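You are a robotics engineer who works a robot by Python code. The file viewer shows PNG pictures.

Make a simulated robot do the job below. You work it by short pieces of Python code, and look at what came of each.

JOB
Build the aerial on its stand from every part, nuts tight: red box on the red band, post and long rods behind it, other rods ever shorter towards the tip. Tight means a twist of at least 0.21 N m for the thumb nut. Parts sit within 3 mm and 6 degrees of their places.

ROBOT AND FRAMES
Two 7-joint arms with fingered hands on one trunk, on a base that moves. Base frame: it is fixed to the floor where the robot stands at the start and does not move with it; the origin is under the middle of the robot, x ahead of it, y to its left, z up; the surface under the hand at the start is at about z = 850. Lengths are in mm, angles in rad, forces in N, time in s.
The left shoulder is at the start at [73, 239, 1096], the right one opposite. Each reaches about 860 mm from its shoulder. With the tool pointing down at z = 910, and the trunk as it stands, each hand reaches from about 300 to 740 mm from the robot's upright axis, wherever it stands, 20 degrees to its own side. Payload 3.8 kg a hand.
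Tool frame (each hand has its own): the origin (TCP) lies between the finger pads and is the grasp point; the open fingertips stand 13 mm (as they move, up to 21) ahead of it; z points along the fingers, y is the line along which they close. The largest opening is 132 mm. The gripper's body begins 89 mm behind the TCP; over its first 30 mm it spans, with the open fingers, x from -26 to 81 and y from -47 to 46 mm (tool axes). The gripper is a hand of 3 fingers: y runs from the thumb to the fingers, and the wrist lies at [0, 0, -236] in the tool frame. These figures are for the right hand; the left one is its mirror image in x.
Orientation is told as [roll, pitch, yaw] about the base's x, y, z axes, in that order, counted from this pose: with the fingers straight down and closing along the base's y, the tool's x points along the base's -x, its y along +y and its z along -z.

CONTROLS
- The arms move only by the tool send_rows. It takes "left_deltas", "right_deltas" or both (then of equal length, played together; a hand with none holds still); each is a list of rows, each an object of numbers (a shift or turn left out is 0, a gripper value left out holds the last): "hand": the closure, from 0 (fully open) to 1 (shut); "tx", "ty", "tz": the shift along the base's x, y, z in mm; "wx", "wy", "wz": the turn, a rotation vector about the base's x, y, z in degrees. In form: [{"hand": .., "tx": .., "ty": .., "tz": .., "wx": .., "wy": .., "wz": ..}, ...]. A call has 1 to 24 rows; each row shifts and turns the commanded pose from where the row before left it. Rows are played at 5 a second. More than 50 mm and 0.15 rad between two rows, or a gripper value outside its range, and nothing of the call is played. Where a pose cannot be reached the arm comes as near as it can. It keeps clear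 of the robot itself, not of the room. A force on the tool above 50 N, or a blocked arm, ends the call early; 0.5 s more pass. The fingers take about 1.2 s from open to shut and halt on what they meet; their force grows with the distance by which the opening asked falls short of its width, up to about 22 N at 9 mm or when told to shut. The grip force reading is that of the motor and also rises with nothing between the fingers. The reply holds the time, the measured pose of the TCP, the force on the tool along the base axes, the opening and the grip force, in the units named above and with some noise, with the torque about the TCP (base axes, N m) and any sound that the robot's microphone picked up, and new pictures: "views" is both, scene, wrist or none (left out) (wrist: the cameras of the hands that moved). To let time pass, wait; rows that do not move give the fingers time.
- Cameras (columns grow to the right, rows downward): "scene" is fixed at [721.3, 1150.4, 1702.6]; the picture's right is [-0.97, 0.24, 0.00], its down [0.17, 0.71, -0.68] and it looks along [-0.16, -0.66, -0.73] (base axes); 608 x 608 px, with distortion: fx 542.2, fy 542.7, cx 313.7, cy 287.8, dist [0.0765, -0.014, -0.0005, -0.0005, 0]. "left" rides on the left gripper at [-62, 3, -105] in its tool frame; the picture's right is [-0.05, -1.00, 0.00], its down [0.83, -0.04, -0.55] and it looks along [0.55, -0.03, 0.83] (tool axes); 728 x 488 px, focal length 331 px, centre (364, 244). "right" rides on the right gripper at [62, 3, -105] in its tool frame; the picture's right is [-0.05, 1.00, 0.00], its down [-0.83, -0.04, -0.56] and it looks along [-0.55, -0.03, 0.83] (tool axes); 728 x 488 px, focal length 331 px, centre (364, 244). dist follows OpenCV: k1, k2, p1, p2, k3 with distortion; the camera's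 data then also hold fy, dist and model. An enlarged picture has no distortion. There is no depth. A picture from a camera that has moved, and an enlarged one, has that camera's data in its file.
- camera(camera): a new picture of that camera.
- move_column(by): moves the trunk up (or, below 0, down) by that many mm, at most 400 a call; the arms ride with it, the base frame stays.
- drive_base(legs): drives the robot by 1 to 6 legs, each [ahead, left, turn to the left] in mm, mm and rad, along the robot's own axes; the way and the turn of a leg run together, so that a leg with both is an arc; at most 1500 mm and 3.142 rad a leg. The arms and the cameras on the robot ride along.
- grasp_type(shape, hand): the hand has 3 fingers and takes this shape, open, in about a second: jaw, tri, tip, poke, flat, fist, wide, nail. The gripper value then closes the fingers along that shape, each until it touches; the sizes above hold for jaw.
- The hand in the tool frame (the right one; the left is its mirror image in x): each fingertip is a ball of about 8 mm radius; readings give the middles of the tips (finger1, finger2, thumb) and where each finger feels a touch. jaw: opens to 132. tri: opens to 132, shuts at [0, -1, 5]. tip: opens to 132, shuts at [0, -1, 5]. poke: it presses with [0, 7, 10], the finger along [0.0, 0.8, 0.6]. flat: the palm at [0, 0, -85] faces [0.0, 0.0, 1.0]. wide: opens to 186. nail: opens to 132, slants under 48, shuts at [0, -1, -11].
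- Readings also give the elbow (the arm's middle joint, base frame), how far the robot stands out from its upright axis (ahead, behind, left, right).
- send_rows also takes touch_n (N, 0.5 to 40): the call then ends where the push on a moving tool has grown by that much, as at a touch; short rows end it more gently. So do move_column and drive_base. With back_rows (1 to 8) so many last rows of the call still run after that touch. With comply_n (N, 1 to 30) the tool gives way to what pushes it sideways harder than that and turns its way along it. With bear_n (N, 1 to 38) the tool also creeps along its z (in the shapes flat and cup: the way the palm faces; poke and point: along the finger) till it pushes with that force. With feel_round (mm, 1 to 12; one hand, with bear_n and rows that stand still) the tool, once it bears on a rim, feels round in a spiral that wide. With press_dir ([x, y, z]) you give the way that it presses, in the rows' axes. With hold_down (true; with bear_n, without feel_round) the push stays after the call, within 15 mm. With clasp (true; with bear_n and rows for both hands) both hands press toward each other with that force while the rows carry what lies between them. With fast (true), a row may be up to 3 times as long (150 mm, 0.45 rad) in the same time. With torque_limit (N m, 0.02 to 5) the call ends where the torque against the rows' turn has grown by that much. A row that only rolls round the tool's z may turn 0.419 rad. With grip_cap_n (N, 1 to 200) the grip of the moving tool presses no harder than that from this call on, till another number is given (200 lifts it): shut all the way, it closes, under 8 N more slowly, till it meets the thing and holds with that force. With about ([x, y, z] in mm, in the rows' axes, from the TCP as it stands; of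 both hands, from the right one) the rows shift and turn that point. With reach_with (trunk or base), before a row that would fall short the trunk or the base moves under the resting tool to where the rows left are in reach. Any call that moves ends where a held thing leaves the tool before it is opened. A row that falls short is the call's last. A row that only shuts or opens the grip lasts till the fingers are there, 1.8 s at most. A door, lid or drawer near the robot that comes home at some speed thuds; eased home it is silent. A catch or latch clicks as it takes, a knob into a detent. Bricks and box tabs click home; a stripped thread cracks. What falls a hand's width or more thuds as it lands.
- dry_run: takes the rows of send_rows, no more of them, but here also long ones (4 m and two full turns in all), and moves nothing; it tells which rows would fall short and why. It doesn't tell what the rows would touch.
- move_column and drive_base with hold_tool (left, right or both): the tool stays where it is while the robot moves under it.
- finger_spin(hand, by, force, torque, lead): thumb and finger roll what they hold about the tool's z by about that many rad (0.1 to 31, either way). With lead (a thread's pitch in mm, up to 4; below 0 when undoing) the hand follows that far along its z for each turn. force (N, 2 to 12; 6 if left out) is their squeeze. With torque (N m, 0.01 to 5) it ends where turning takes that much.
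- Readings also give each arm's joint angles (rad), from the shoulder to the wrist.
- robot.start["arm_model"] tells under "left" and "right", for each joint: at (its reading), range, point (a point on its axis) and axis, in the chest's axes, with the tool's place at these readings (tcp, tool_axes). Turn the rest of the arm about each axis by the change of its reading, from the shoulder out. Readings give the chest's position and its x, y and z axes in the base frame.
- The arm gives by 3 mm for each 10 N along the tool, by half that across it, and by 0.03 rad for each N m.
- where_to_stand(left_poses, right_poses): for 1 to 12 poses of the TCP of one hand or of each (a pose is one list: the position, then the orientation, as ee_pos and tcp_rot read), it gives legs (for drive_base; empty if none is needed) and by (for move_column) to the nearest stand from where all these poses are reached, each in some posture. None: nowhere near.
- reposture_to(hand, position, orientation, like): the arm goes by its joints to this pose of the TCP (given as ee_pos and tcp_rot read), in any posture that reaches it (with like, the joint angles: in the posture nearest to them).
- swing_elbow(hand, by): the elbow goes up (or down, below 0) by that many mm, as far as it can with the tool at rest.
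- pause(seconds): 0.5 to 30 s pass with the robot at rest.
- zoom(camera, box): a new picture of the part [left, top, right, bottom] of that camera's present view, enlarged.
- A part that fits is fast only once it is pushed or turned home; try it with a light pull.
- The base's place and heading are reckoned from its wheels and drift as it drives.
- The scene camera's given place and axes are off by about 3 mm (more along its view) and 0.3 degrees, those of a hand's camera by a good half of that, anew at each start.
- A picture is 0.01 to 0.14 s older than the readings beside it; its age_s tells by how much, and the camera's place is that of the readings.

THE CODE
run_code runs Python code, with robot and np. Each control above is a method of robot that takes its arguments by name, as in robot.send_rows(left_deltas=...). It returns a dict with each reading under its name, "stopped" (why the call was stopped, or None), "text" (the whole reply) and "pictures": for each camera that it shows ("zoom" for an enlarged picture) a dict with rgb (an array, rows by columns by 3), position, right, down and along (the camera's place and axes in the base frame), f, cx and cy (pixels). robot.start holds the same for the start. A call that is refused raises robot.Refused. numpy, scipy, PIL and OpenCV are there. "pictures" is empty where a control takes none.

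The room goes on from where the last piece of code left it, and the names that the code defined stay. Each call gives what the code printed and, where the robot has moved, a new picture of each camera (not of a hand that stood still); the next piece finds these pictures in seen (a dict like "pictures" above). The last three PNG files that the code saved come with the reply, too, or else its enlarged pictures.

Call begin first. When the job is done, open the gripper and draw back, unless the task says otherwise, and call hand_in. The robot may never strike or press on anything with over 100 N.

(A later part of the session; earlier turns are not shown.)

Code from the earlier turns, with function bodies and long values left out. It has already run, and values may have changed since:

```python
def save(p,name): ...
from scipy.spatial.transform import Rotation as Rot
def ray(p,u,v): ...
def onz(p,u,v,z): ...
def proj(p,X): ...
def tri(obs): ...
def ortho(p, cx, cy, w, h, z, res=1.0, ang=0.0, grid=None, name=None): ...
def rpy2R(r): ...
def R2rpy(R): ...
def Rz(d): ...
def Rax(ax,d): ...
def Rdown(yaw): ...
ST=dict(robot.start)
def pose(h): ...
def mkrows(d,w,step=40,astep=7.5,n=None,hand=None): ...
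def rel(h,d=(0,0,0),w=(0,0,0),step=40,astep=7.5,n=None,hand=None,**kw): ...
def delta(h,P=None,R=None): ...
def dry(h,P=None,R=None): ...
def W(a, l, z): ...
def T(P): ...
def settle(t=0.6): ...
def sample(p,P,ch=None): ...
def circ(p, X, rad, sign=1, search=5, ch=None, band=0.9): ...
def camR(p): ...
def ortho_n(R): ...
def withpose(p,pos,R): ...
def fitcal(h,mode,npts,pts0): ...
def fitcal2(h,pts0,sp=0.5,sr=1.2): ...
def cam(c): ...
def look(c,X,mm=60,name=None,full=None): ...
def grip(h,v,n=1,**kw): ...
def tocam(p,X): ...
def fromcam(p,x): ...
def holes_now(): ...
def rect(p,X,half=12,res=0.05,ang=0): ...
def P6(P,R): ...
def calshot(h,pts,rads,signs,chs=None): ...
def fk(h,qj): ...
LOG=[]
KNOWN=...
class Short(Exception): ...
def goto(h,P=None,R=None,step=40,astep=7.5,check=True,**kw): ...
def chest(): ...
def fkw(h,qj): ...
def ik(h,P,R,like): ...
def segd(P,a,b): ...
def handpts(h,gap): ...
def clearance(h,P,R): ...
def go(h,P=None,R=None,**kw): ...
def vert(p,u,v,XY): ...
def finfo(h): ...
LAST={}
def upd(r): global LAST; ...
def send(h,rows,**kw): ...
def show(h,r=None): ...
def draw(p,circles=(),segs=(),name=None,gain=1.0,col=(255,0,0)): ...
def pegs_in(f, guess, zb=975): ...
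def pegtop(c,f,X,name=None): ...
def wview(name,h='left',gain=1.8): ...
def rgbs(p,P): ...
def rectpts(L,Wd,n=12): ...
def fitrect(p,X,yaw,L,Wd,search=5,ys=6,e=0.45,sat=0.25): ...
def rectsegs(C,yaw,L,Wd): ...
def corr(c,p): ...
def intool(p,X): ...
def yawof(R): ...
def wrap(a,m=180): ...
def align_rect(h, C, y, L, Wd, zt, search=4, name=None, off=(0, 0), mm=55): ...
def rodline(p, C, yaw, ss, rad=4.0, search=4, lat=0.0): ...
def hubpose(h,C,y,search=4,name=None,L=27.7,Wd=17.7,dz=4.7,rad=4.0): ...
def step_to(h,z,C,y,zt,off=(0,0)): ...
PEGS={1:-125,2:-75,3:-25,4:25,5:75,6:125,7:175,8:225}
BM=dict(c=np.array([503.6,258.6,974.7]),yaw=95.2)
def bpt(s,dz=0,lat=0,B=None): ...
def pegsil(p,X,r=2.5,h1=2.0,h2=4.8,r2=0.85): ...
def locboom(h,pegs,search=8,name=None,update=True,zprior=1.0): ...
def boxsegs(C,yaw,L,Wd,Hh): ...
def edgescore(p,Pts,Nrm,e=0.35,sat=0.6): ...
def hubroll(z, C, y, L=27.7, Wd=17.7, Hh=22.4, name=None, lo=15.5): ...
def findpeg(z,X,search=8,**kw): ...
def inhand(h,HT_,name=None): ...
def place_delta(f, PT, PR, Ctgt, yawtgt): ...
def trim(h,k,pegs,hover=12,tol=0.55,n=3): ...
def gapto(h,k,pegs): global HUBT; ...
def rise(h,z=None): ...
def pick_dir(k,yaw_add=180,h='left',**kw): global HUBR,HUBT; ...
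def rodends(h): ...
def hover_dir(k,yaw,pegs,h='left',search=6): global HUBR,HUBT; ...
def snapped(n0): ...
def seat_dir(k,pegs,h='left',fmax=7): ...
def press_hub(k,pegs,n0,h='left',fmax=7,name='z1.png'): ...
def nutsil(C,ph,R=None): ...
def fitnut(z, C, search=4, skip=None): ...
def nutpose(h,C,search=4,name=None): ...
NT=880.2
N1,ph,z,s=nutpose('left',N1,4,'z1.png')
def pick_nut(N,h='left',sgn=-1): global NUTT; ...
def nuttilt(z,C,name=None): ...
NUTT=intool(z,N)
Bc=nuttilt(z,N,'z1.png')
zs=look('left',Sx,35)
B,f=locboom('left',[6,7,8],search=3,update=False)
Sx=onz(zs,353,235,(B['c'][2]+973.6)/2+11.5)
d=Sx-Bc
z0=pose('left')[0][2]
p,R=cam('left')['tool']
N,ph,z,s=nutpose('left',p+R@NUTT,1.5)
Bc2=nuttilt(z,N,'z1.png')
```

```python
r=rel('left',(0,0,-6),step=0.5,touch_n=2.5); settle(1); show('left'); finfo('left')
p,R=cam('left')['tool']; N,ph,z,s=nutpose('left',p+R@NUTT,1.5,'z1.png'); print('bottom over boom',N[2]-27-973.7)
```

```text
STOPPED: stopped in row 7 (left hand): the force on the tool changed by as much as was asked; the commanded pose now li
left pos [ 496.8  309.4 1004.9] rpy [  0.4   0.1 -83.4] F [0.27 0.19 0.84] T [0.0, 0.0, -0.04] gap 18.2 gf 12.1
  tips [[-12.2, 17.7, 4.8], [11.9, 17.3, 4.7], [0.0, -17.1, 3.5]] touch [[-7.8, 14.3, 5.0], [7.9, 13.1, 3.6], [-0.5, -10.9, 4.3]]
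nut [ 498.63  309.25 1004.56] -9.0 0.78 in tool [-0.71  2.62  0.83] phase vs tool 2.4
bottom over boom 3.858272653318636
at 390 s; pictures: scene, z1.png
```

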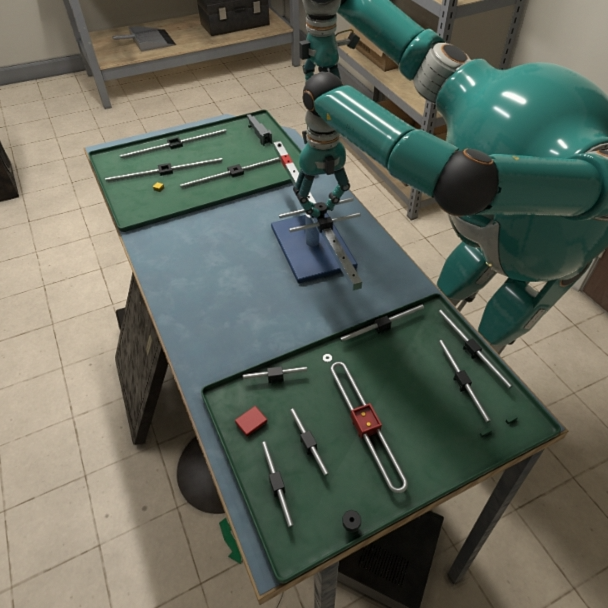

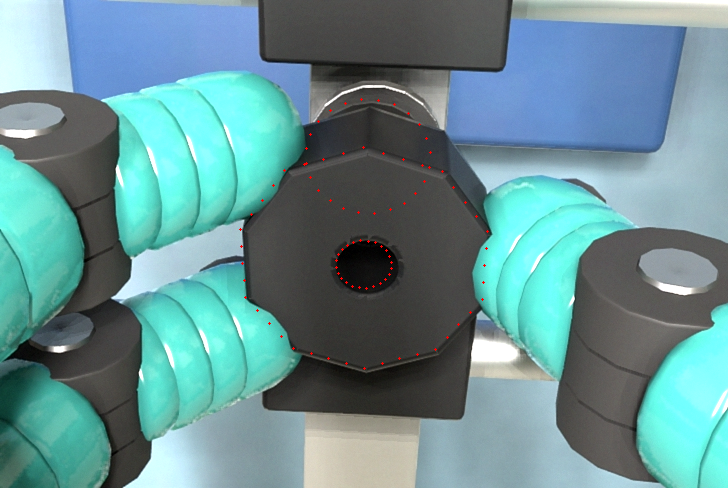

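```python
def spin(h,**kw):
    r=upd(robot.finger_spin(hand=h,**kw)); LOG.append(r['text'])
    for k in r:
        if k not in KNOWN: print('  >',k,':',r[k])
    print('stopped',r['stopped']); show(h); finfo(h); return r
r=spin('left',by=6.3,lead=1.0,force=6,torque=0.1)
settle(); N,ph,z,s=nutpose('left',N,2,'z1.png'); look('scene',Sx,50,'z2.png'); print(ST['left_joint angles'])
```

```text
> fingers rolled : 6.301
  > strokes : 3
stopped None
left pos [ 498.6  308.9 1004.6] rpy [-0.1 -0.2 95.3] F [ 0.02  0.31 -0.12] T [0.01, -0.01, 0.02] gap 26.1 gf 0.0
  tips [[-11.6, 21.2, 5.1], [12.1, 21.4, 5.3], [0.2, -21.9, 3.7]] touch None
nut [ 498.63  308.95 1004.56] -7.0 0.99 in tool [-0.25  0.11  0.94] phase vs tool 5.7
[1.981, 0.393, -0.913, 1.4, 1.515, -1.955, -1.862]
at 410 s; pictures: scene, left, z1.png, z2.png
```

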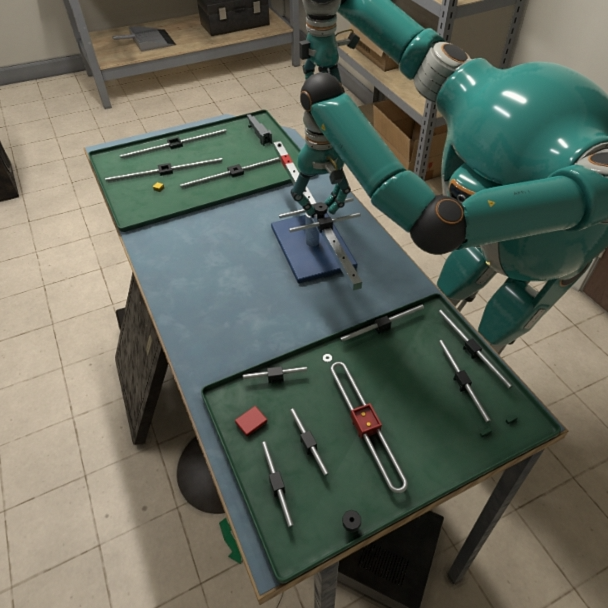

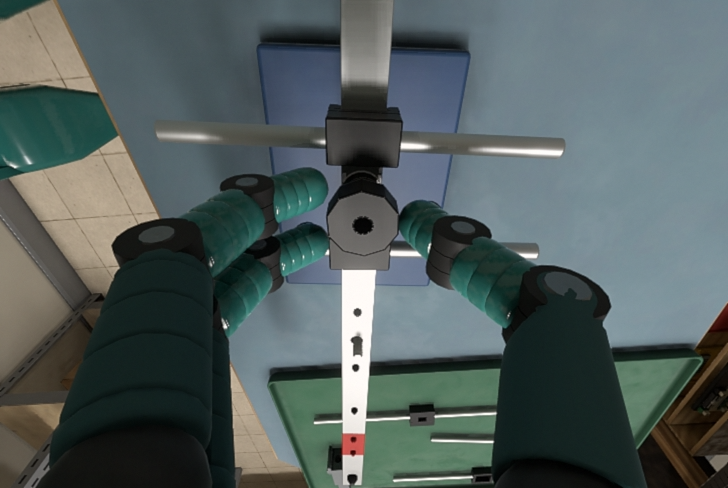

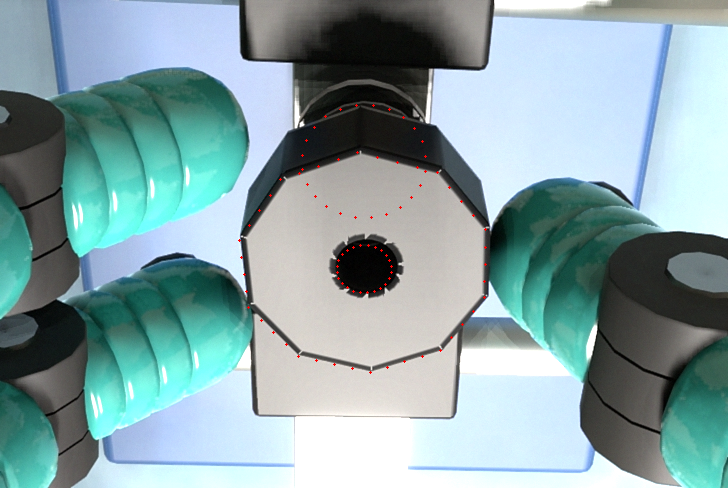

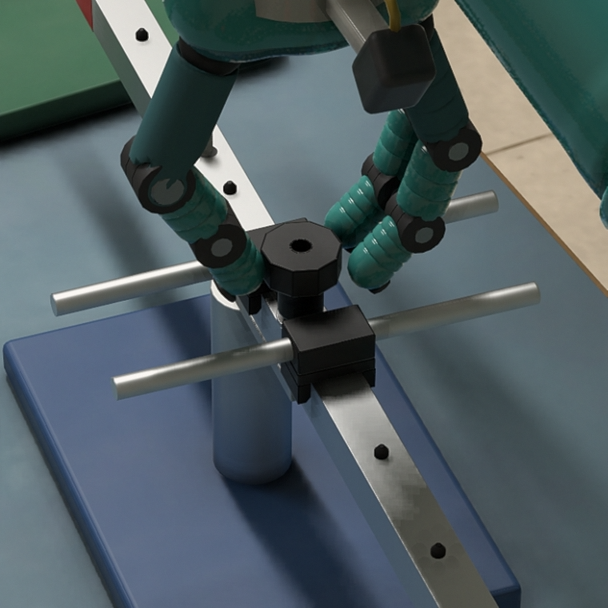

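```python
r=spin('left',by=19,lead=1.0,force=8,torque=0.1)
settle(); N,ph,z,s=nutpose('left',np.r_[N[:2],pose('left')[0][2]-0.9],2,'z1.png'); look('scene',Sx,50,'z2.png'); print(ST['left_joint angles'])
```

```text
> fingers rolled : 6.981
  > strokes : 4
stopped it has come off its thread and is still held
left pos [ 499.8  308.8 1004.8] rpy [   0.3    0.9 -124.6] F [1.6 0.4 0.1] T [0.02, 0.0, 0.0] gap 17.8 gf 5.2
  tips [[-11.6, 13.9, 4.5], [11.6, 14.6, 5.9], [0.2, -21.3, 4.7]] touch [[-9.2, 10.4, 6.6], [7.8, 10.5, 6.0], [0.5, -13.8, 4.0]]
nut [ 498.73  308.65 1003.6 ] -10.0 0.91 in tool [-0.56 -0.71  1.14] phase vs tool 6.7
[1.929, 0.344, -0.822, 1.403, 1.417, -2.03, 0.576]
at 444 s; pictures: scene, left, z1.png, z2.png
```

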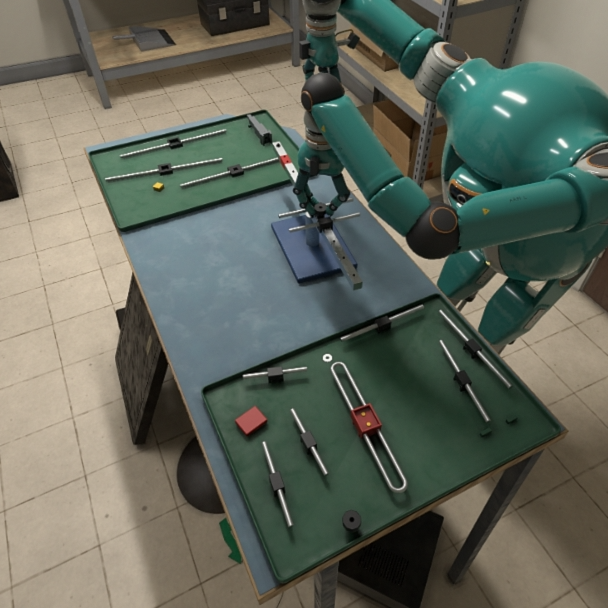

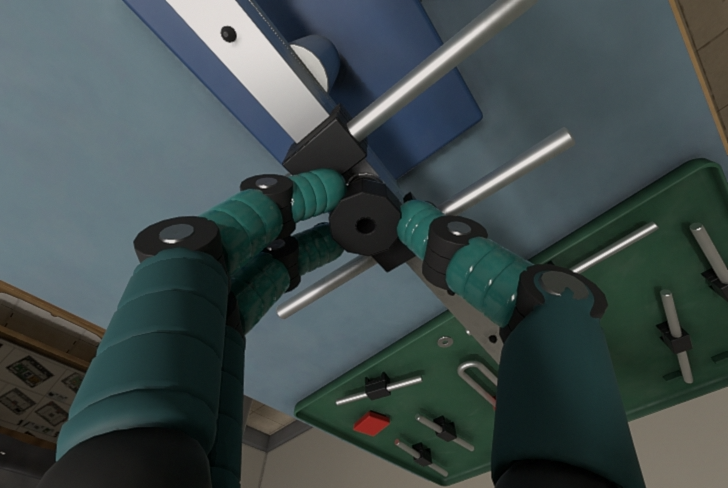

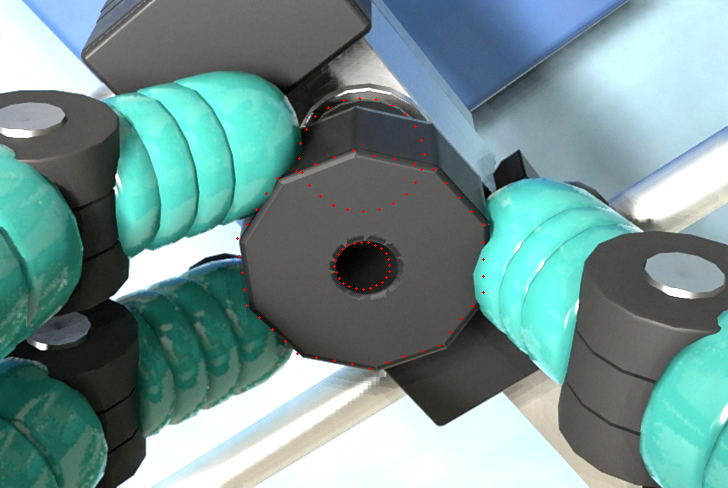

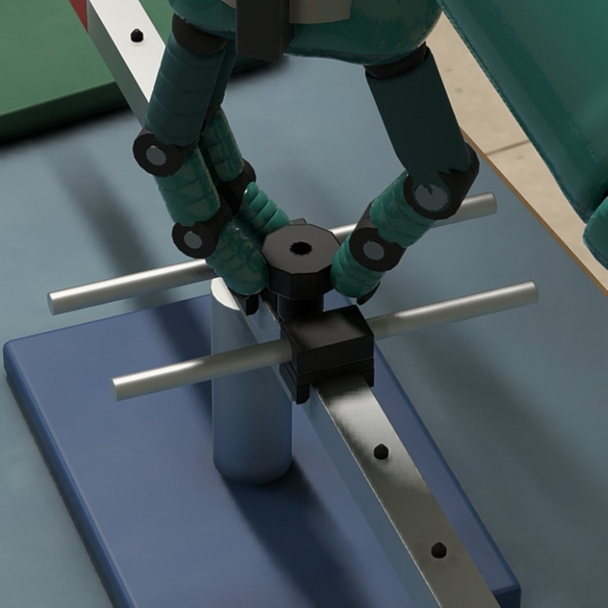

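```python
print(LOG[-1][:900])
def nutz(XY,name=None,z0=1003):
    z=look('scene',np.r_[XY[:2],z0],50); best=None
    C,ph,s=fitnut(z,np.r_[XY[:2],z0],6); v=vert(z,*proj(z,C),XY)
    if name: draw(z,segs=nutsil(C,ph),name=name,gain=1.5)
    print('scene nut',C,ph,s,'on axis',v); return v
nutz(Sx,'z1.png')
send('left',[dict(hand=1.0),{}],grip_cap_n=12); settle(1); show('left')
for i in range(3):
    r=send('left',[dict(tz=0.8),{},{},{},{}]); show('left')
    if r['left_mean force'][2]<-3.5: break
nutz(Sx,'z2.png');
```

```text
time_s: 443.2
left_ee_pos: [499.8, 308.8, 1004.8]
left_tcp_rot: [0.006, 0.015, -2.174]
left_contact_force: [1.6, 0.4, 0.1]
left_ft_torque: [0.02, 0.0, 0.0]
left_finger_gap: 17.8
left_finger_force: 5.2
left_shape: tip
left_fingertips: [[-11.6, 13.9, 4.5], [11.6, 14.6, 5.9], [0.2, -21.3, 4.7]]
left_touch: [[-9.2, 10.4, 6.6], [7.8, 10.5, 6.0], [0.5, -13.8, 4.0]]
left_joint angles: [1.929, 0.344, -0.822, 1.403, 1.419, -2.03, 0.576]
left_elbow: [367.4, 545.2, 1115.4]
right_ee_pos: [441.0, 77.8, 1100.4]
right_tcp_rot: [0.004, -0.001, 0.225]
right_contact_force: [0.7, 0.3, -0.1]
right_ft_torque: [-0.01, 0.03, 0.0]
right_finger_gap: 78.1
right_finger_force: 0.0
right_shape: jaw
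right_fingertips: [[12.0, 46.8, 5.0], [-12.0, 47.7, 5.6], [-0.6, -49.5, 4.2]]
right_joint angles: [2.217, 1.679, -1.166, 2.105, 2.157, -1.857, -0.529]
right_elbow: [330.4, -182.2, 1238.3]
trunk travel left (down, up): [-4
scene nut [ 501.76  314.94 1003.  ] -19.0 0.52 on axis [500.13 308.7  997.78]
left pos [ 499.7  308.8 1004.5] rpy [   0.3    1.  -124.6] F [ 0.7  -0.18  0.02] T [0.01, -0.02, -0.02] gap 18.6 gf 8.7
left pos [ 499.9  308.8 1004.7] rpy [   0.3    1.  -124.6] F [ 0.36 -0.09 -1.19] T [-0.02, -0.03, 0.03] gap 18.6 gf 8.7
left pos [ 499.9  308.8 1005.3] rpy [   0.3    0.9 -124.6] F [-0.48  0.13 -3.87] T [-0.02, 0.0, 0.04] gap 17.1 gf 12.2
scene nut [ 501.76  314.94 1003.  ] -19.0 0.48 on axis [500.13 308.7  997.78]
at 448 s; pictures: scene, z1.png, z2.png
```

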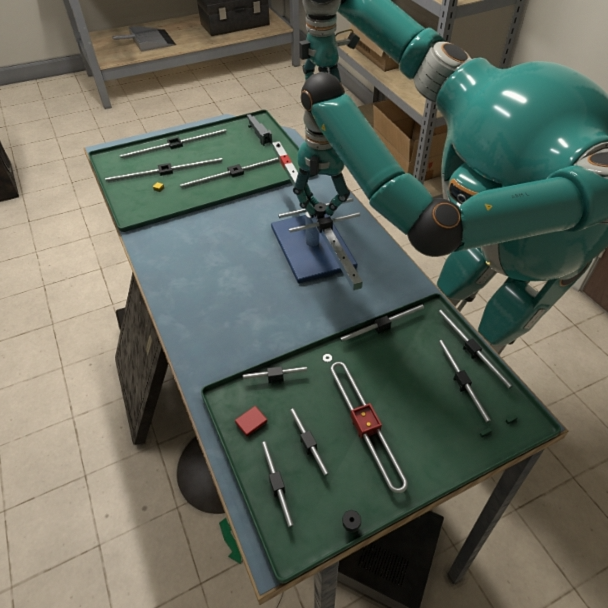

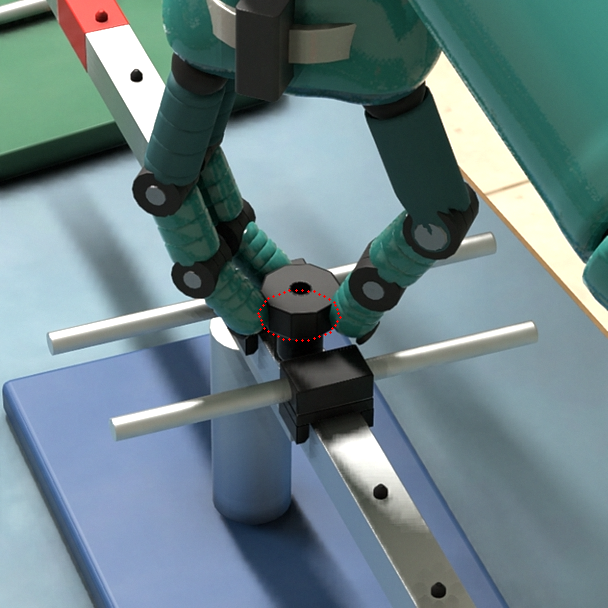

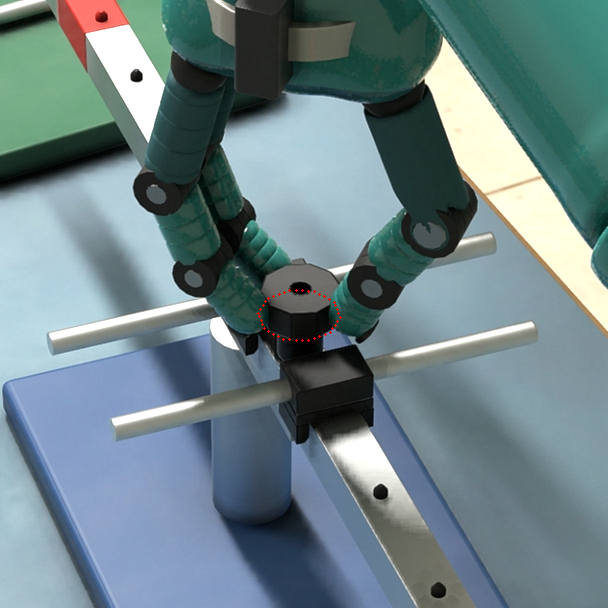

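```python
rel('left',(0,0,-1.2)); grip('left',0.74,2)
r=upd(robot.swing_elbow(hand='left',by=110)); print(r['stopped'],r['left_joint angles'],r['left_elbow']); settle(); show('left')
NZ=1002.5
def centre_nut(h,N,yaw=None,zoff=1.5,n=3):
    for i in range(n):
        N,ph,z,s=nutpose(h,np.r_[N[:2],NZ],2); p,R=z['tool']
        yy=yawof(R) if yaw is None else yaw
        yy=yy+wrap(ph-yy,36); Rn=Rdown(yy); w=np.degrees(Rot.from_matrix(Rn@R.T).as_rotvec()); w[np.abs(w)<0.5]=0
        d=np.r_[N[:2],NZ+zoff]-Rn@np.array([0,2.2,0])-p
        if np.abs(d).max()<0.7 and np.abs(w).max()<2: break
        rel(h,d*0.85,w,astep=8); settle()
    return N,z
N,z=centre_nut('left',N,yaw=300); print(ST['left_joint angles'])
send('left',[dict(hand=1.0),{}],grip_cap_n=200); settle(1); show('left'); finfo('left')
def torq(h,n=6):
    v=[]; 
    for i in range(n): settle(0.5); v.append(np.r_[ST[h+'_ft_torque'],LAST[h+'_mean force']])
    m=np.mean(v,0); print('torque',np.round(m[:3],3).tolist(),'force',m[3:],'yaw',round(yawof(pose(h)[1]),1)); return m
def turn(h,N,deg,per=3,lim=0.15,lead=1.0):
    n=int(np.ceil(abs(deg)/per)); R=pose(h)[1]
    rows=[dict(wz=-deg/n,tz=-lead*deg/n/360) for i in range(n)]
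    out=None
    for i in range(0,n,24):
        ab=pose(h)[1]@np.array([0,2.5,0])
        out=send(h,rows[i:i+24],torque_limit=lim,about=ab.tolist())
        if out['stopped']: break
    show(h); return out
torq('left',3)
r=turn('left',N,140,per=4,lim=0.12); torq('left'); finfo('left')
```

```text
None [2.297, 0.532, -1.433, 1.41, 1.918, -1.559, 0.527] [348.3, 563.6, 1233.6]
left pos [ 500.3  308.6 1004.1] rpy [   0.2    0.9 -124.6] F [ 0.24 -0.46  0.22] T [0.0, 0.01, 0.0] gap 35.1 gf 0.1
nut [ 499.03  309.25 1002.5 ] -9.0 0.92 in tool [-0.13 -0.96  2.27] phase vs tool 7.7
nut [ 498.63  309.15 1002.5 ] -9.0 0.88 in tool [0.09 1.79 1.31] phase vs tool -0.1
[2.41, 0.541, -1.597, 1.414, 2.063, -1.45, 1.871]
left pos [ 498.   308.3 1003.8] rpy [  0.1   0.2 -44.9] F [ 0.49 -0.54 -0.05] T [0.06, -0.04, 0.03] gap 19.9 gf 22.1
  tips [[-11.9, 16.5, 5.4], [12.4, 17.8, 5.3], [0.4, -16.7, 3.5]] touch [[-9.1, 12.3, 5.3], [8.8, 14.2, 6.7], [0.4, -11.0, 2.6]]
torque [0.04, -0.02, 0.023] force [ 0.45 -0.57  0.08] yaw -44.9
  > heard : pop
left pos [ 499.3  312.9 1003. ] rpy [  0.2  -0.3 175.1] F [-2.8 -1.5 -0.6] T [-0.06, -0.03, 0.1] gap 19.8 gf 21.8
torque [-0.058, -0.027, 0.063] force [-2.59 -2.21  0.1 ] yaw 175.2
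  tips [[-12.3, 15.2, 4.9], [12.4, 17.8, 5.3], [-0.7, -16.6, 3.4]] touch [[-8.7, 11.7, 5.0], [8.8, 15.2, 5.9], [0.3, -11.6, 3.2]]
at 469 s; pictures: scene, left, 887_zoom.png, 891_zoom.png
```

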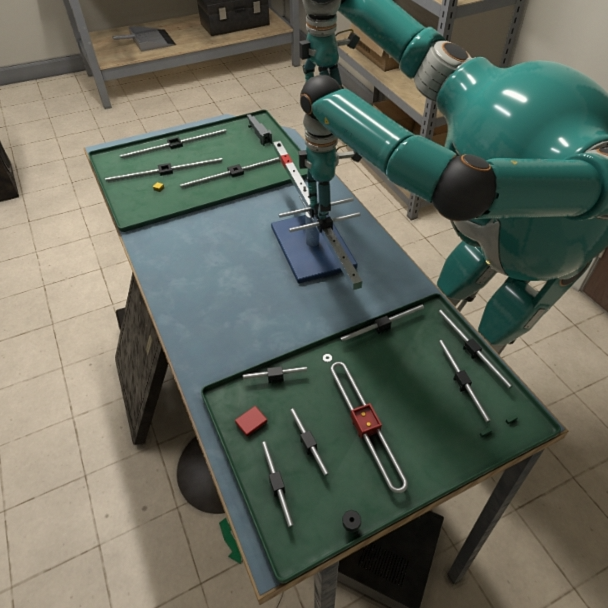

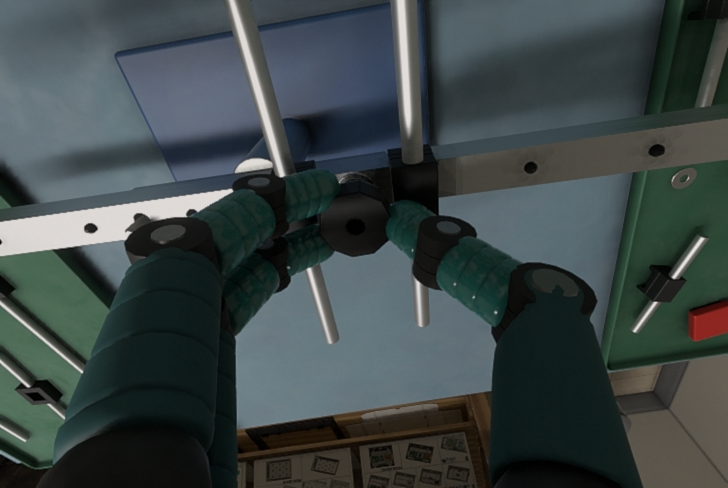

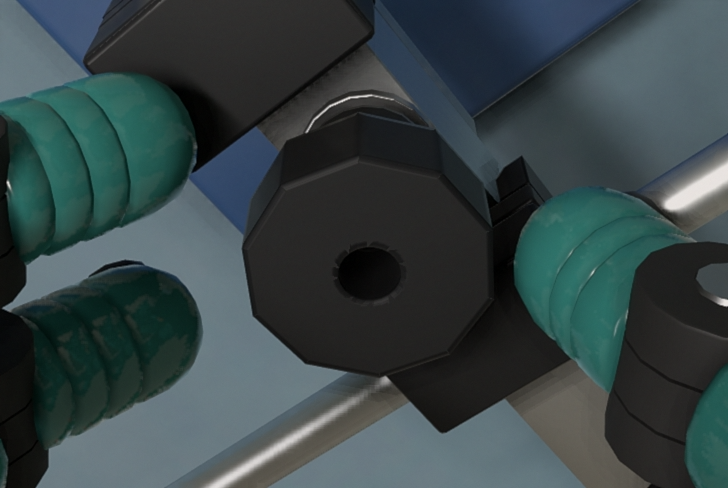

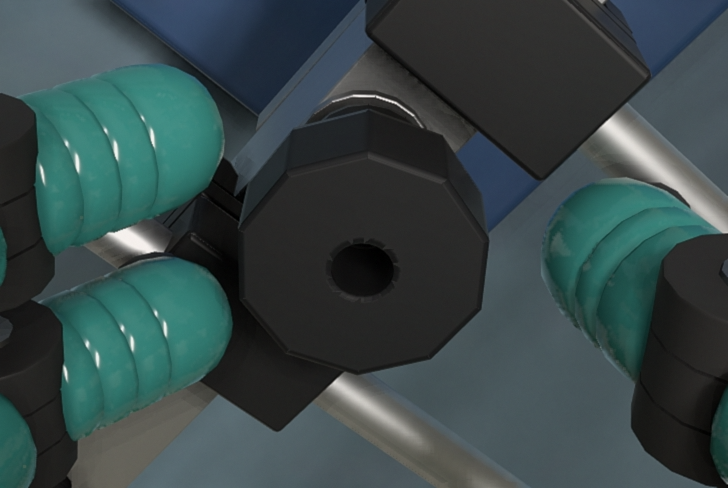

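```python
print([l for l in LOG[-1].split('\n') if 'heard' in l],[l for l in LOG[-2].split('\n') if 'heard' in l])
rel('left',(0,0,1.0)); grip('left',0.72,2); settle(); show('left'); finfo('left')
rel('left',(0,0,45),step=6); goto('left',R=Rdown(BM['yaw']+90)); grip('left',0.4); settle()
B,f=locboom('left',[1,2,3,6,7,8],search=4)
for k in (4,5):
    C,y,z,s=hubpose('left',bpt(PEGS[k],14.5),BM['yaw']+90,2); print('on boom',Rz(BM['yaw']).T@(C-bpt(PEGS[k],14.5)),wrap(y-BM['yaw']-90))
z=look('left',bpt(50,10),70); draw(z,segs=rectsegs(bpt(25,14.5),BM['yaw']+90,27.7,17.7)+rectsegs(bpt(75,14.5),BM['yaw']+90,27.7,17.7),name='z1.png',gain=1.8)
look('scene',Sx,50,'z2.png');
```

```text
[] ['heard: pop']
left pos [ 498.8  313.1 1003.8] rpy [  0.1  -0.3 175.3] F [ 0.05 -0.53  0.12] T [0.01, 0.02, 0.04] gap 37.1 gf 0.0
  tips [[-11.4, 26.0, 4.8], [12.0, 27.5, 4.7], [0.3, -27.3, 4.0]] touch None
boom [1, 2, 3, 6, 7, 8] [502.52 258.81 973.51  96.55] res [-0.23  0.06  0.03  0.03  0.2  -0.03  0.08 -0.02  0.02  0.01 -0.13 -0.04]
hub [500.06 283.44 988.01] 186.6 185.98 score 0.92 rod off 0.08 0.03 15 in tool [-2.5  28.49 61.37] dyaw -0.28
on boom [-0.24 -0.37  0.  ] -0.5695375763203572
hub [494.06 333.42 988.01] 186.6 185.98 score 0.93 rod off 0.18 0.03 15 in tool [ -3.02 -21.84  61.34] dyaw -0.29
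on boom [ 0.09 -0.11  0.  ] -0.5722464297687111
at 476 s; pictures: scene, left, z1.png, z2.png
```

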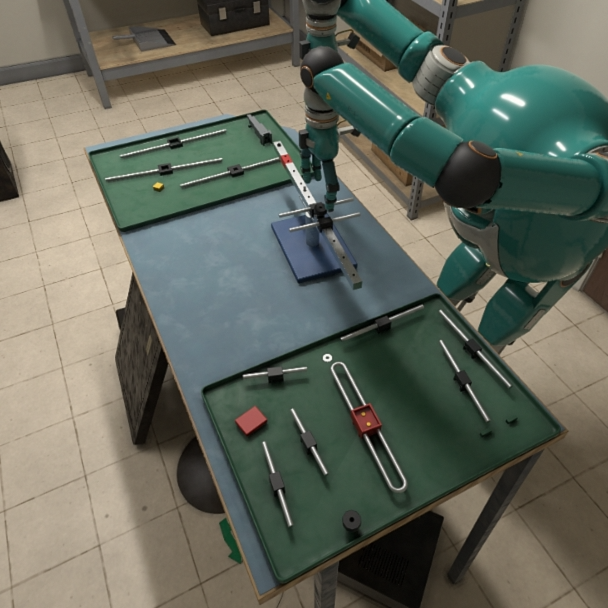

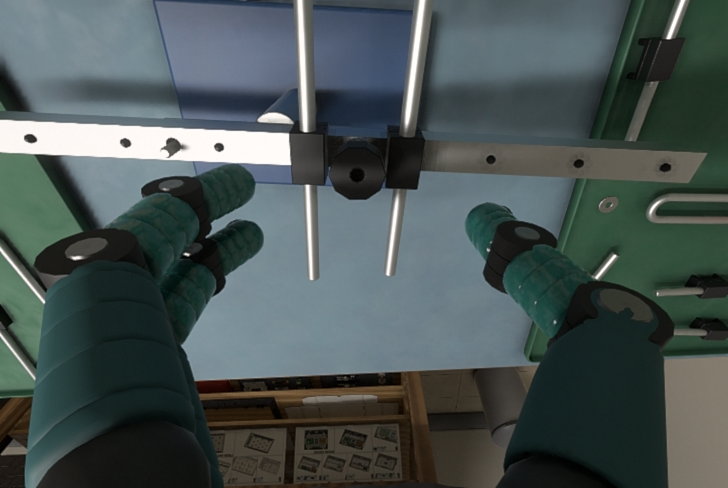

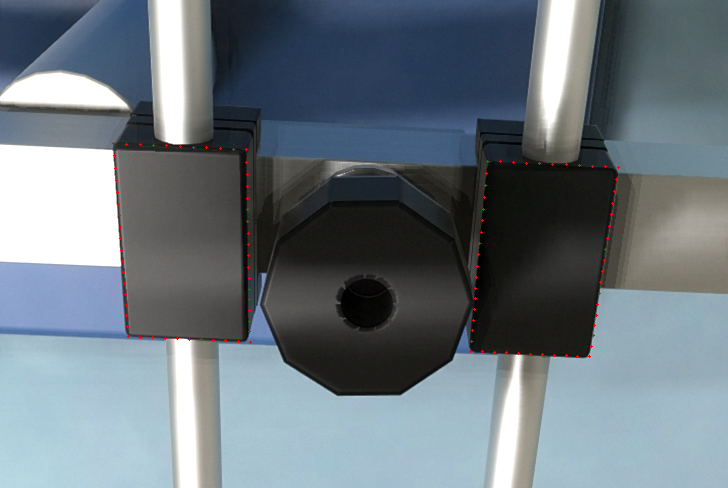

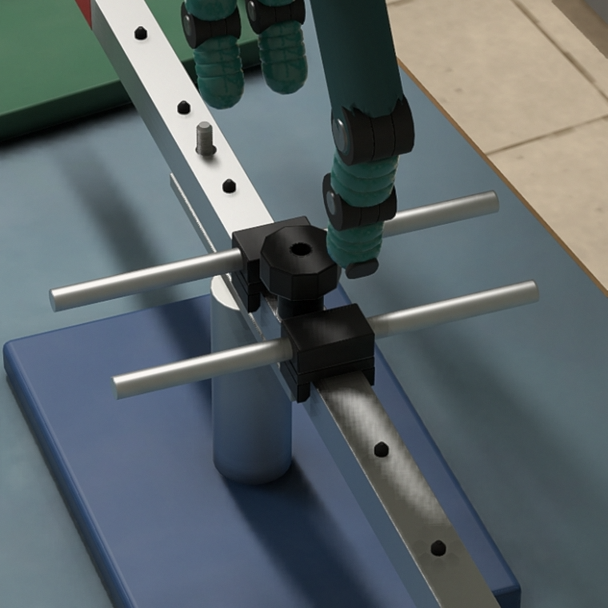

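```python
def height(h,pegs):
    B,f=locboom(h,pegs,search=3,update=False); v=f['tool'][0][2]-B['c'][2]; print('tcp over boom',round(v,2)); return v
grip('left',0.72); p,R=pose('left')
N,ph,z,s=nutpose('left',np.r_[N[:2],NZ],3); yy=BM['yaw']+90; yy+=wrap(ph-yy,36); print(yy)
goto('left',np.r_[(N-Rdown(yy)@[0,2.2,0])[:2],1010],Rdown(yy),step=8); settle()
v=height('left',[1,2,3,6,7,8]); rel('left',(0,0,31.3-v),step=3); settle(); v=height('left',[1,2,3,6,7,8])
def xy_nut(h,N,off=2.2):
    for i in range(3):
        N,ph,z,s=nutpose(h,np.r_[N[:2],cam(h)['tool'][0][2]-2.6],2); p,R=z['tool']
        d=N-R@np.array([0,off,0])-p; d[2]=0; dy=wrap(ph-yawof(R),36)
        if np.abs(d).max()<0.6 and abs(dy)<3: break
        rel(h,d*0.85,(0,0,dy if abs(dy)>1.5 else 0)); settle()
    return N
def back(h,deg):
    n=int(np.ceil(deg/12)); ab=pose(h)[1]@np.array([0,2.2,0]); send(h,[dict(wz=deg/n/2)]*(2*n),about=ab.tolist()) if 2*n<=24 else (back(h,deg/2),back(h,deg/2))
back('left',144); settle(); N=xy_nut('left',N); show('left'); print(ST['left_joint angles'])
send('left',[dict(hand=1.0),{}],grip_cap_n=200); settle(1); finfo('left'); torq('left',3)
r=turn('left',N,96,per=4,lim=0.12,lead=0); torq('left',4); finfo('left'); look('scene',Sx,50,'z2.png');
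```

```text
nut [ 498.33  309.25 1002.5 ] -9.0 0.96 in tool [-1.38  2.65 46.86] phase vs tool -15.3
171.0
boom [1, 6, 7] [501.89 259.33 972.48  96.55] res [-0.02  0.03  0.06 -0.05 -0.04  0.03]
tcp over boom 37.1
boom [1, 6, 7] [502.7  258.82 974.21  96.57] res [ 0.01 -0.01 -0.11 -0.02  0.09  0.04]
tcp over boom 31.02
nut [ 498.33  308.75 1001.73] -8.0 0.87 in tool [-0.34  1.76  2.59] phase vs tool 1.1
left pos [ 497.1  307.9 1003.9] rpy [ -0.1   0.5 -45. ] F [0.02 0.32 0.16] T [-0.04, 0.01, -0.01] gap 36.1 gf 0.1
[2.398, 0.546, -1.541, 1.408, 2.035, -1.499, 1.881]
  tips [[-11.8, 17.0, 4.4], [12.4, 16.9, 5.2], [0.1, -15.9, 2.1]] touch [[-8.1, 13.4, 5.2], [6.4, 13.6, 4.9], [0.1, -9.8, 2.5]]
torque [0.037, -0.02, 0.05] force [-1.2  -1.56 -0.08] yaw -45.0
left pos [ 496.8  311.6 1004.1] rpy [   0.1    0.3 -141.2] F [-2.3  1.2  0.4] T [-0.02, 0.02, 0.07] gap 18.6 gf 21.6
torque [-0.01, 0.008, 0.0] force [-2.54  1.1   0.24] yaw -141.2
  tips [[-11.8, 17.0, 4.4], [12.4, 16.9, 5.2], [0.1, -15.9, 2.1]] touch [[-7.8, 13.4, 4.4], [7.7, 12.9, 5.1], [0.3, -9.5, 2.8]]
at 498 s; pictures: scene, left, z2.png
```

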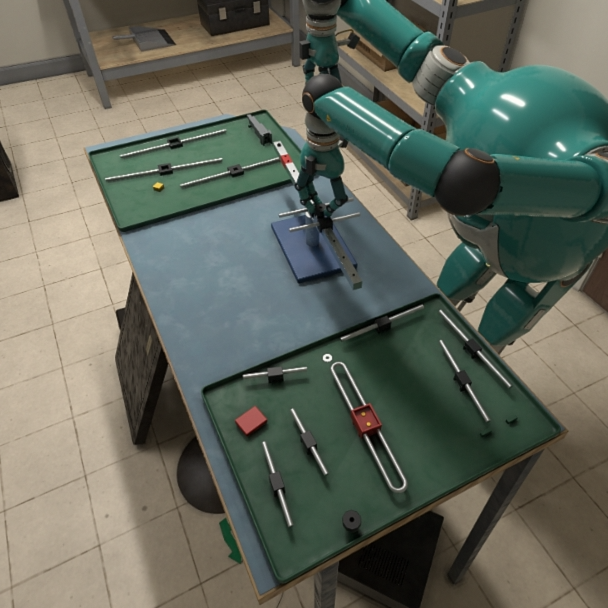

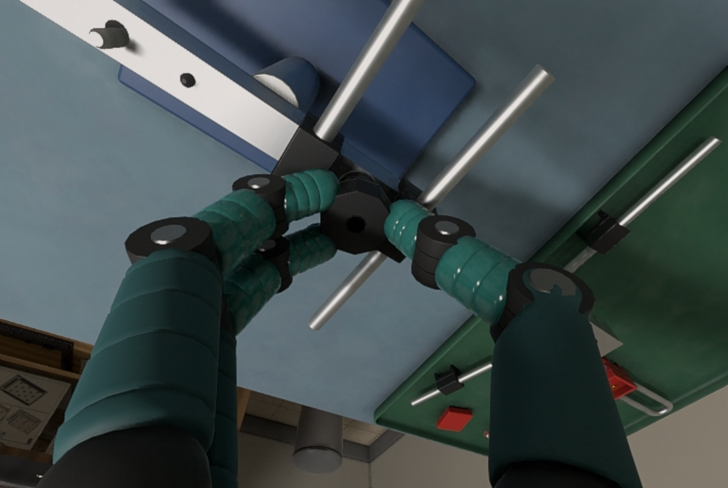

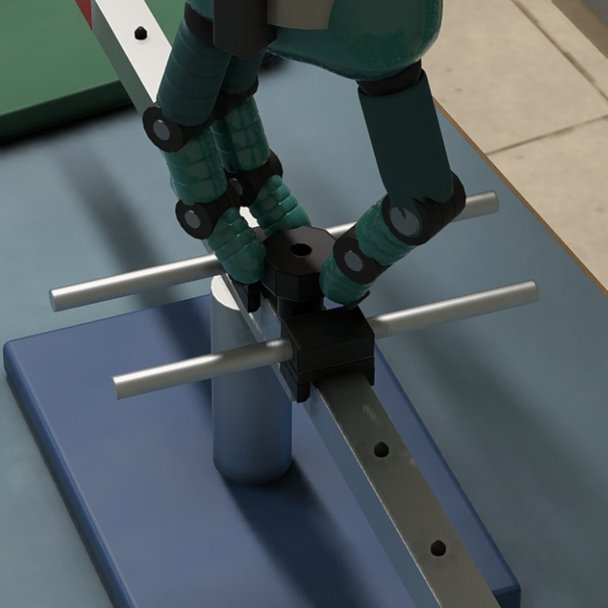

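```python
r=turn('left',N,96,per=4,lim=0.12,lead=0); m=torq('left',4); finfo('left')
def stroke(h,N,deg=180,lim=0.12):
    grip(h,0.72,2); back(h,deg); settle(); N=xy_nut(h,N)
    send(h,[dict(hand=1.0),{}],grip_cap_n=200); settle(1); finfo(h); torq(h,2)
    r=turn(h,N,deg,per=4,lim=lim,lead=0); m=torq(h,4); return r,m
if not r['stopped'] and m[2]<0.08:
    r,m=stroke('left',N)
look('scene',Sx,50,'z2.png');
```

```text
left pos [ 500.8  310.9 1004.3] rpy [  0.3   0.2 123.2] F [ 0.1 -1.3 -0.4] T [0.01, -0.01, 0.04] gap 18.3 gf 21.9
torque [0.002, 0.0, 0.035] force [-0.2  -1.02 -0.02] yaw 123.2
  tips [[-11.8, 17.0, 4.4], [12.4, 16.9, 5.2], [-0.3, -16.5, 4.4]] touch [[-8.2, 12.3, 4.5], [7.0, 13.8, 3.7], [0.0, -10.1, 4.1]]
  > heard : snap
nut [ 498.63  308.65 1002.48] 13.0 0.89 in tool [-1.18  1.51  2.59] phase vs tool -1.7
nut [ 498.93  308.15 1002.96] -13.0 0.81 in tool [0.32 2.29 2.59] phase vs tool 9.8
nut [ 498.73  308.55 1003.26] 15.0 0.91 in tool [-0.16  2.33  2.59] phase vs tool -7.9
  tips [[-12.0, 16.2, 4.6], [12.5, 17.9, 5.9], [0.0, -16.2, 4.1]] touch [[-8.3, 12.1, 5.1], [7.6, 14.2, 4.7], [0.2, -10.9, 3.8]]
torque [0.04, -0.015, 0.035] force [ 0.04  0.1  -0.1 ] yaw -57.1
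left pos [ 501.4  310.8 1003.6] rpy [  0.   -0.1 123. ] F [-5.   3.7  0.1] T [0.06, 0.06, 0.0] gap 16.7 gf 22.6
torque [0.0, 0.05, 0.022] force [-4.86  3.14  0.12] yaw 123.0
at 535 s; pictures: scene, left, z2.png
```

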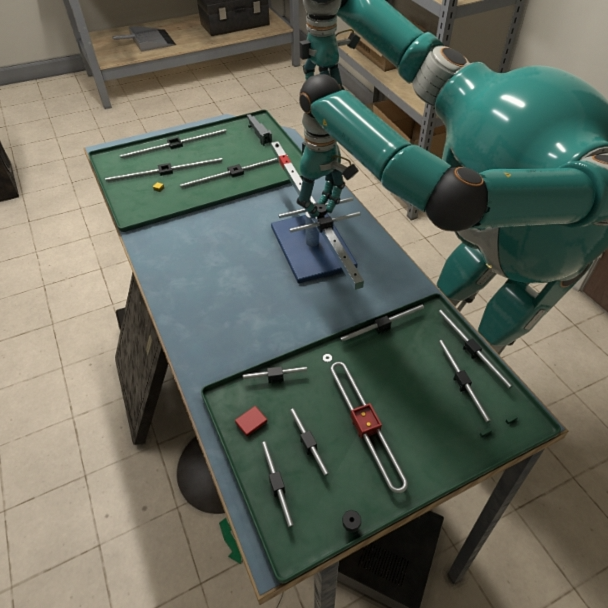

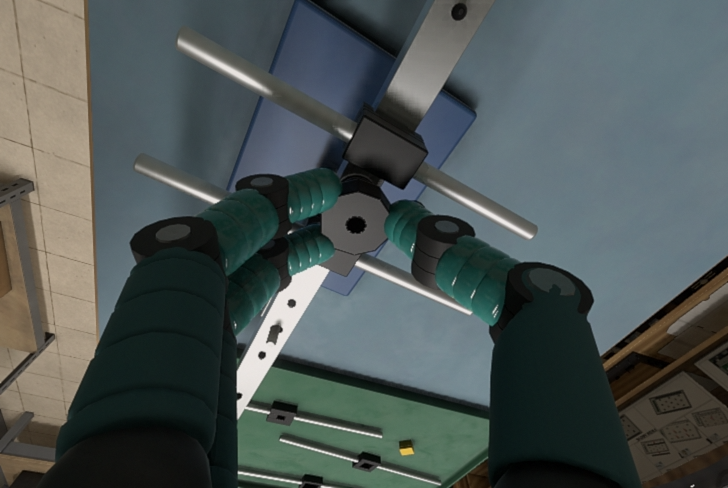

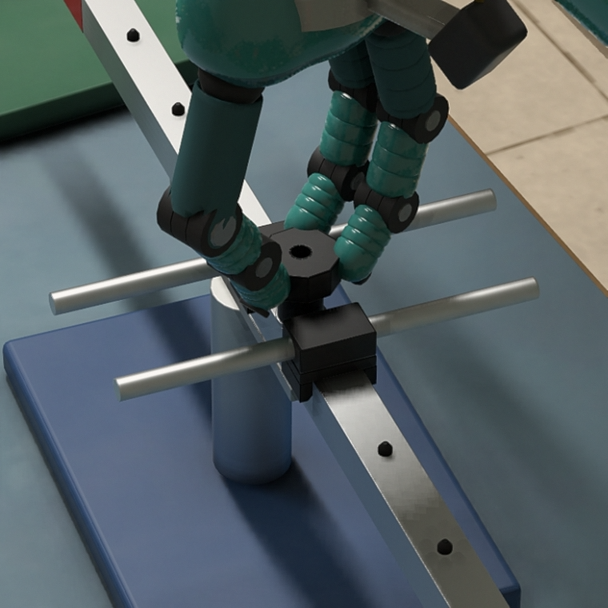

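```python
grip('left',0.72,2); rel('left',(0,0,30),step=6); goto('left',R=Rdown(BM['yaw']+90)); settle()
B,f=locboom('left',[1,2,3,6,7,8],search=5)
goto('left',bpt(50,40,115),step=20); settle()
B,f=locboom('left',[1,2,3,6,7,8],search=4)
z=look('left',bpt(50,10),45); Sx=np.r_[Sx[:2],Sx[2]]
draw(z,circles=[(bpt(50,1.6),9)],name='z1.png',gain=2.0); zside=z
```

```text
boom [1, 2, 3, 6, 7, 8] [503.57 259.04 973.39  97.53] res [-0.14  0.08  0.    0.01  0.19 -0.05  0.05 -0.   -0.01 -0.03 -0.06 -0.  ]
boom [3, 6] [503.58 260.14 973.19  97.44] res [-0.01  0.    0.01  0.  ]
at 543 s; pictures: scene, left, z1.png
```

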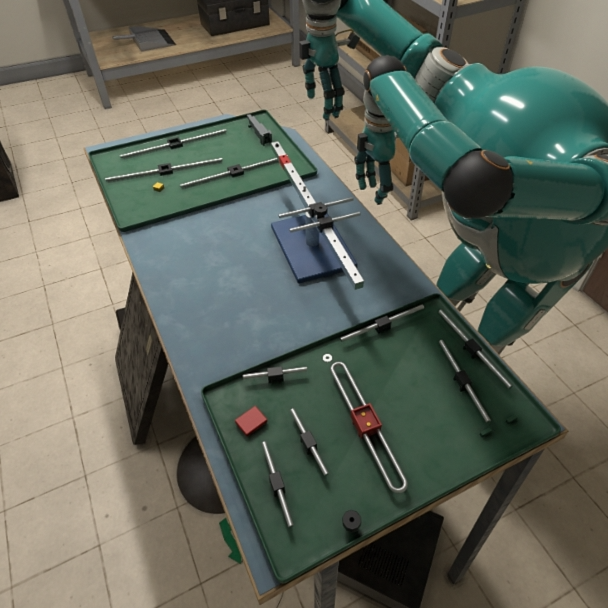

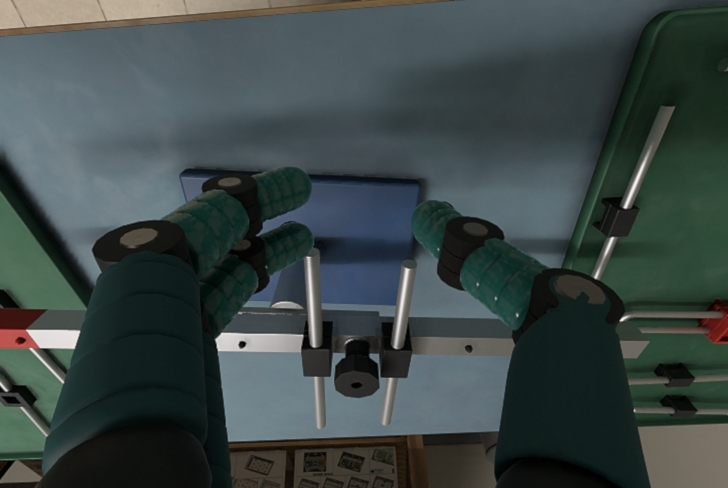

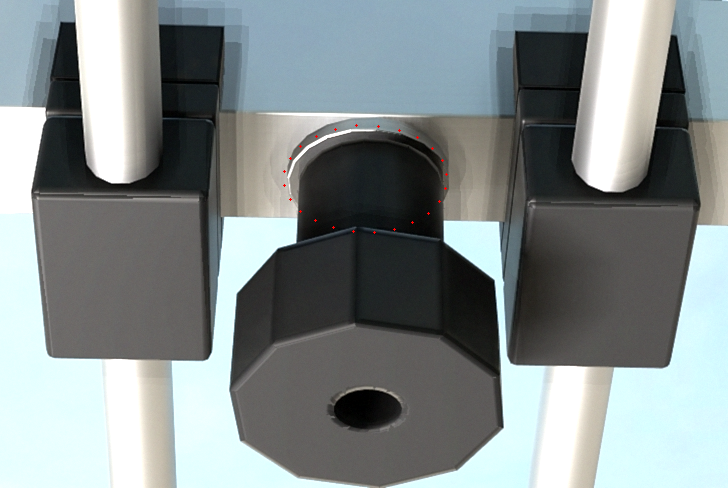

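```python
NA=bpt(50); v=vert(zside,367,409,NA); print('nut top over boom',v[2]-BM['c'][2])
def grip_nut(h,N,yaw,pegs,hz=31.0):
    grip(h,0.72); 
    goto(h,np.r_[(N-Rdown(BM['yaw']+90)@[0,2.2,0])[:2],1012],Rdown(BM['yaw']+90),step=20); settle()
    v=height(h,pegs); rel(h,(0,0,hz+3.5-v),step=3)
    back(h,yaw-BM['yaw']-90); settle(); N=xy_nut2(h,N,hz+3.5)
    send(h,[dict(hand=0.79)]); rel(h,(0,0,-3.5),n=3); send(h,[dict(hand=1.0),{}],grip_cap_n=200); settle(1); finfo(h); torq(h,2); return N
def xy_nut2(h,N,hz,off=2.4):
    dy=None
    for i in range(3):
        N,ph,z,s=nutpose(h,np.r_[N[:2],cam(h)['tool'][0][2]-(hz-NTOP)],2); p,R=z['tool']
        d=N-R@np.array([0,off,0])-p; d[2]=0; dy=wrap(ph-yawof(R),36)
        if np.abs(d).max()<0.6 and abs(dy)<3: break
        rel(h,d*0.85,(0,0,dy if abs(dy)>1.5 else 0)); settle()
    return N
NTOP=28.4
goto('left',np.r_[pose('left')[0][:2],1030])
N=grip_nut('left',np.r_[NA[:2],1002],330,[1,2,3,6,7,8])
r=turn('left',N,96,per=4,lim=0.12,lead=0); m=torq('left',4); finfo('left')
```

```text
nut top over boom 29.29337293161325
boom [2, 3, 6, 7, 8] [503.07 258.26 973.82  97.57] res [-0.05  0.01  0.06 -0.01 -0.    0.01 -0.04 -0.02  0.03  0.01]
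tcp over boom 39.43
nut [ 499.1   308.12 1002.56] 17.0 0.94 in tool [-3.02  2.89  6.11] phase vs tool 11.1
nut [ 498.7   308.32 1002.83] 14.0 0.98 in tool [-1.36  3.27  6.11] phase vs tool -3.1
nut [ 499.2   308.92 1002.24] 14.0 0.97 in tool [-0.35  2.12  6.1 ] phase vs tool -0.0
  tips [[-11.5, 16.3, 5.3], [11.9, 18.0, 5.2], [-0.3, -17.7, 3.8]] touch [[-8.2, 12.8, 5.1], [7.6, 13.3, 5.0], [0.4, -12.3, 2.8]]
torque [0.03, -0.02, 0.025] force [ 0.58  1.34 -0.12] yaw -21.8
left pos [ 497.   310.9 1003.2] rpy [   0.3    0.1 -118. ] F [-0.9 -2.8 -0.1] T [-0.03, -0.04, 0.09] gap 19.3 gf 21.4
torque [-0.005, -0.02, 0.088] force [-0.67 -2.75 -0.08] yaw -118.0
  tips [[-11.5, 16.3, 5.3], [11.7, 16.4, 4.2], [-0.5, -17.0, 2.8]] touch [[-8.4, 11.6, 4.8], [7.6, 13.0, 5.3], [1.3, -11.9, 2.7]]
at 568 s; pictures: scene, left, 1049_zoom.png, 1054_zoom.png, 1059_zoom.png
```

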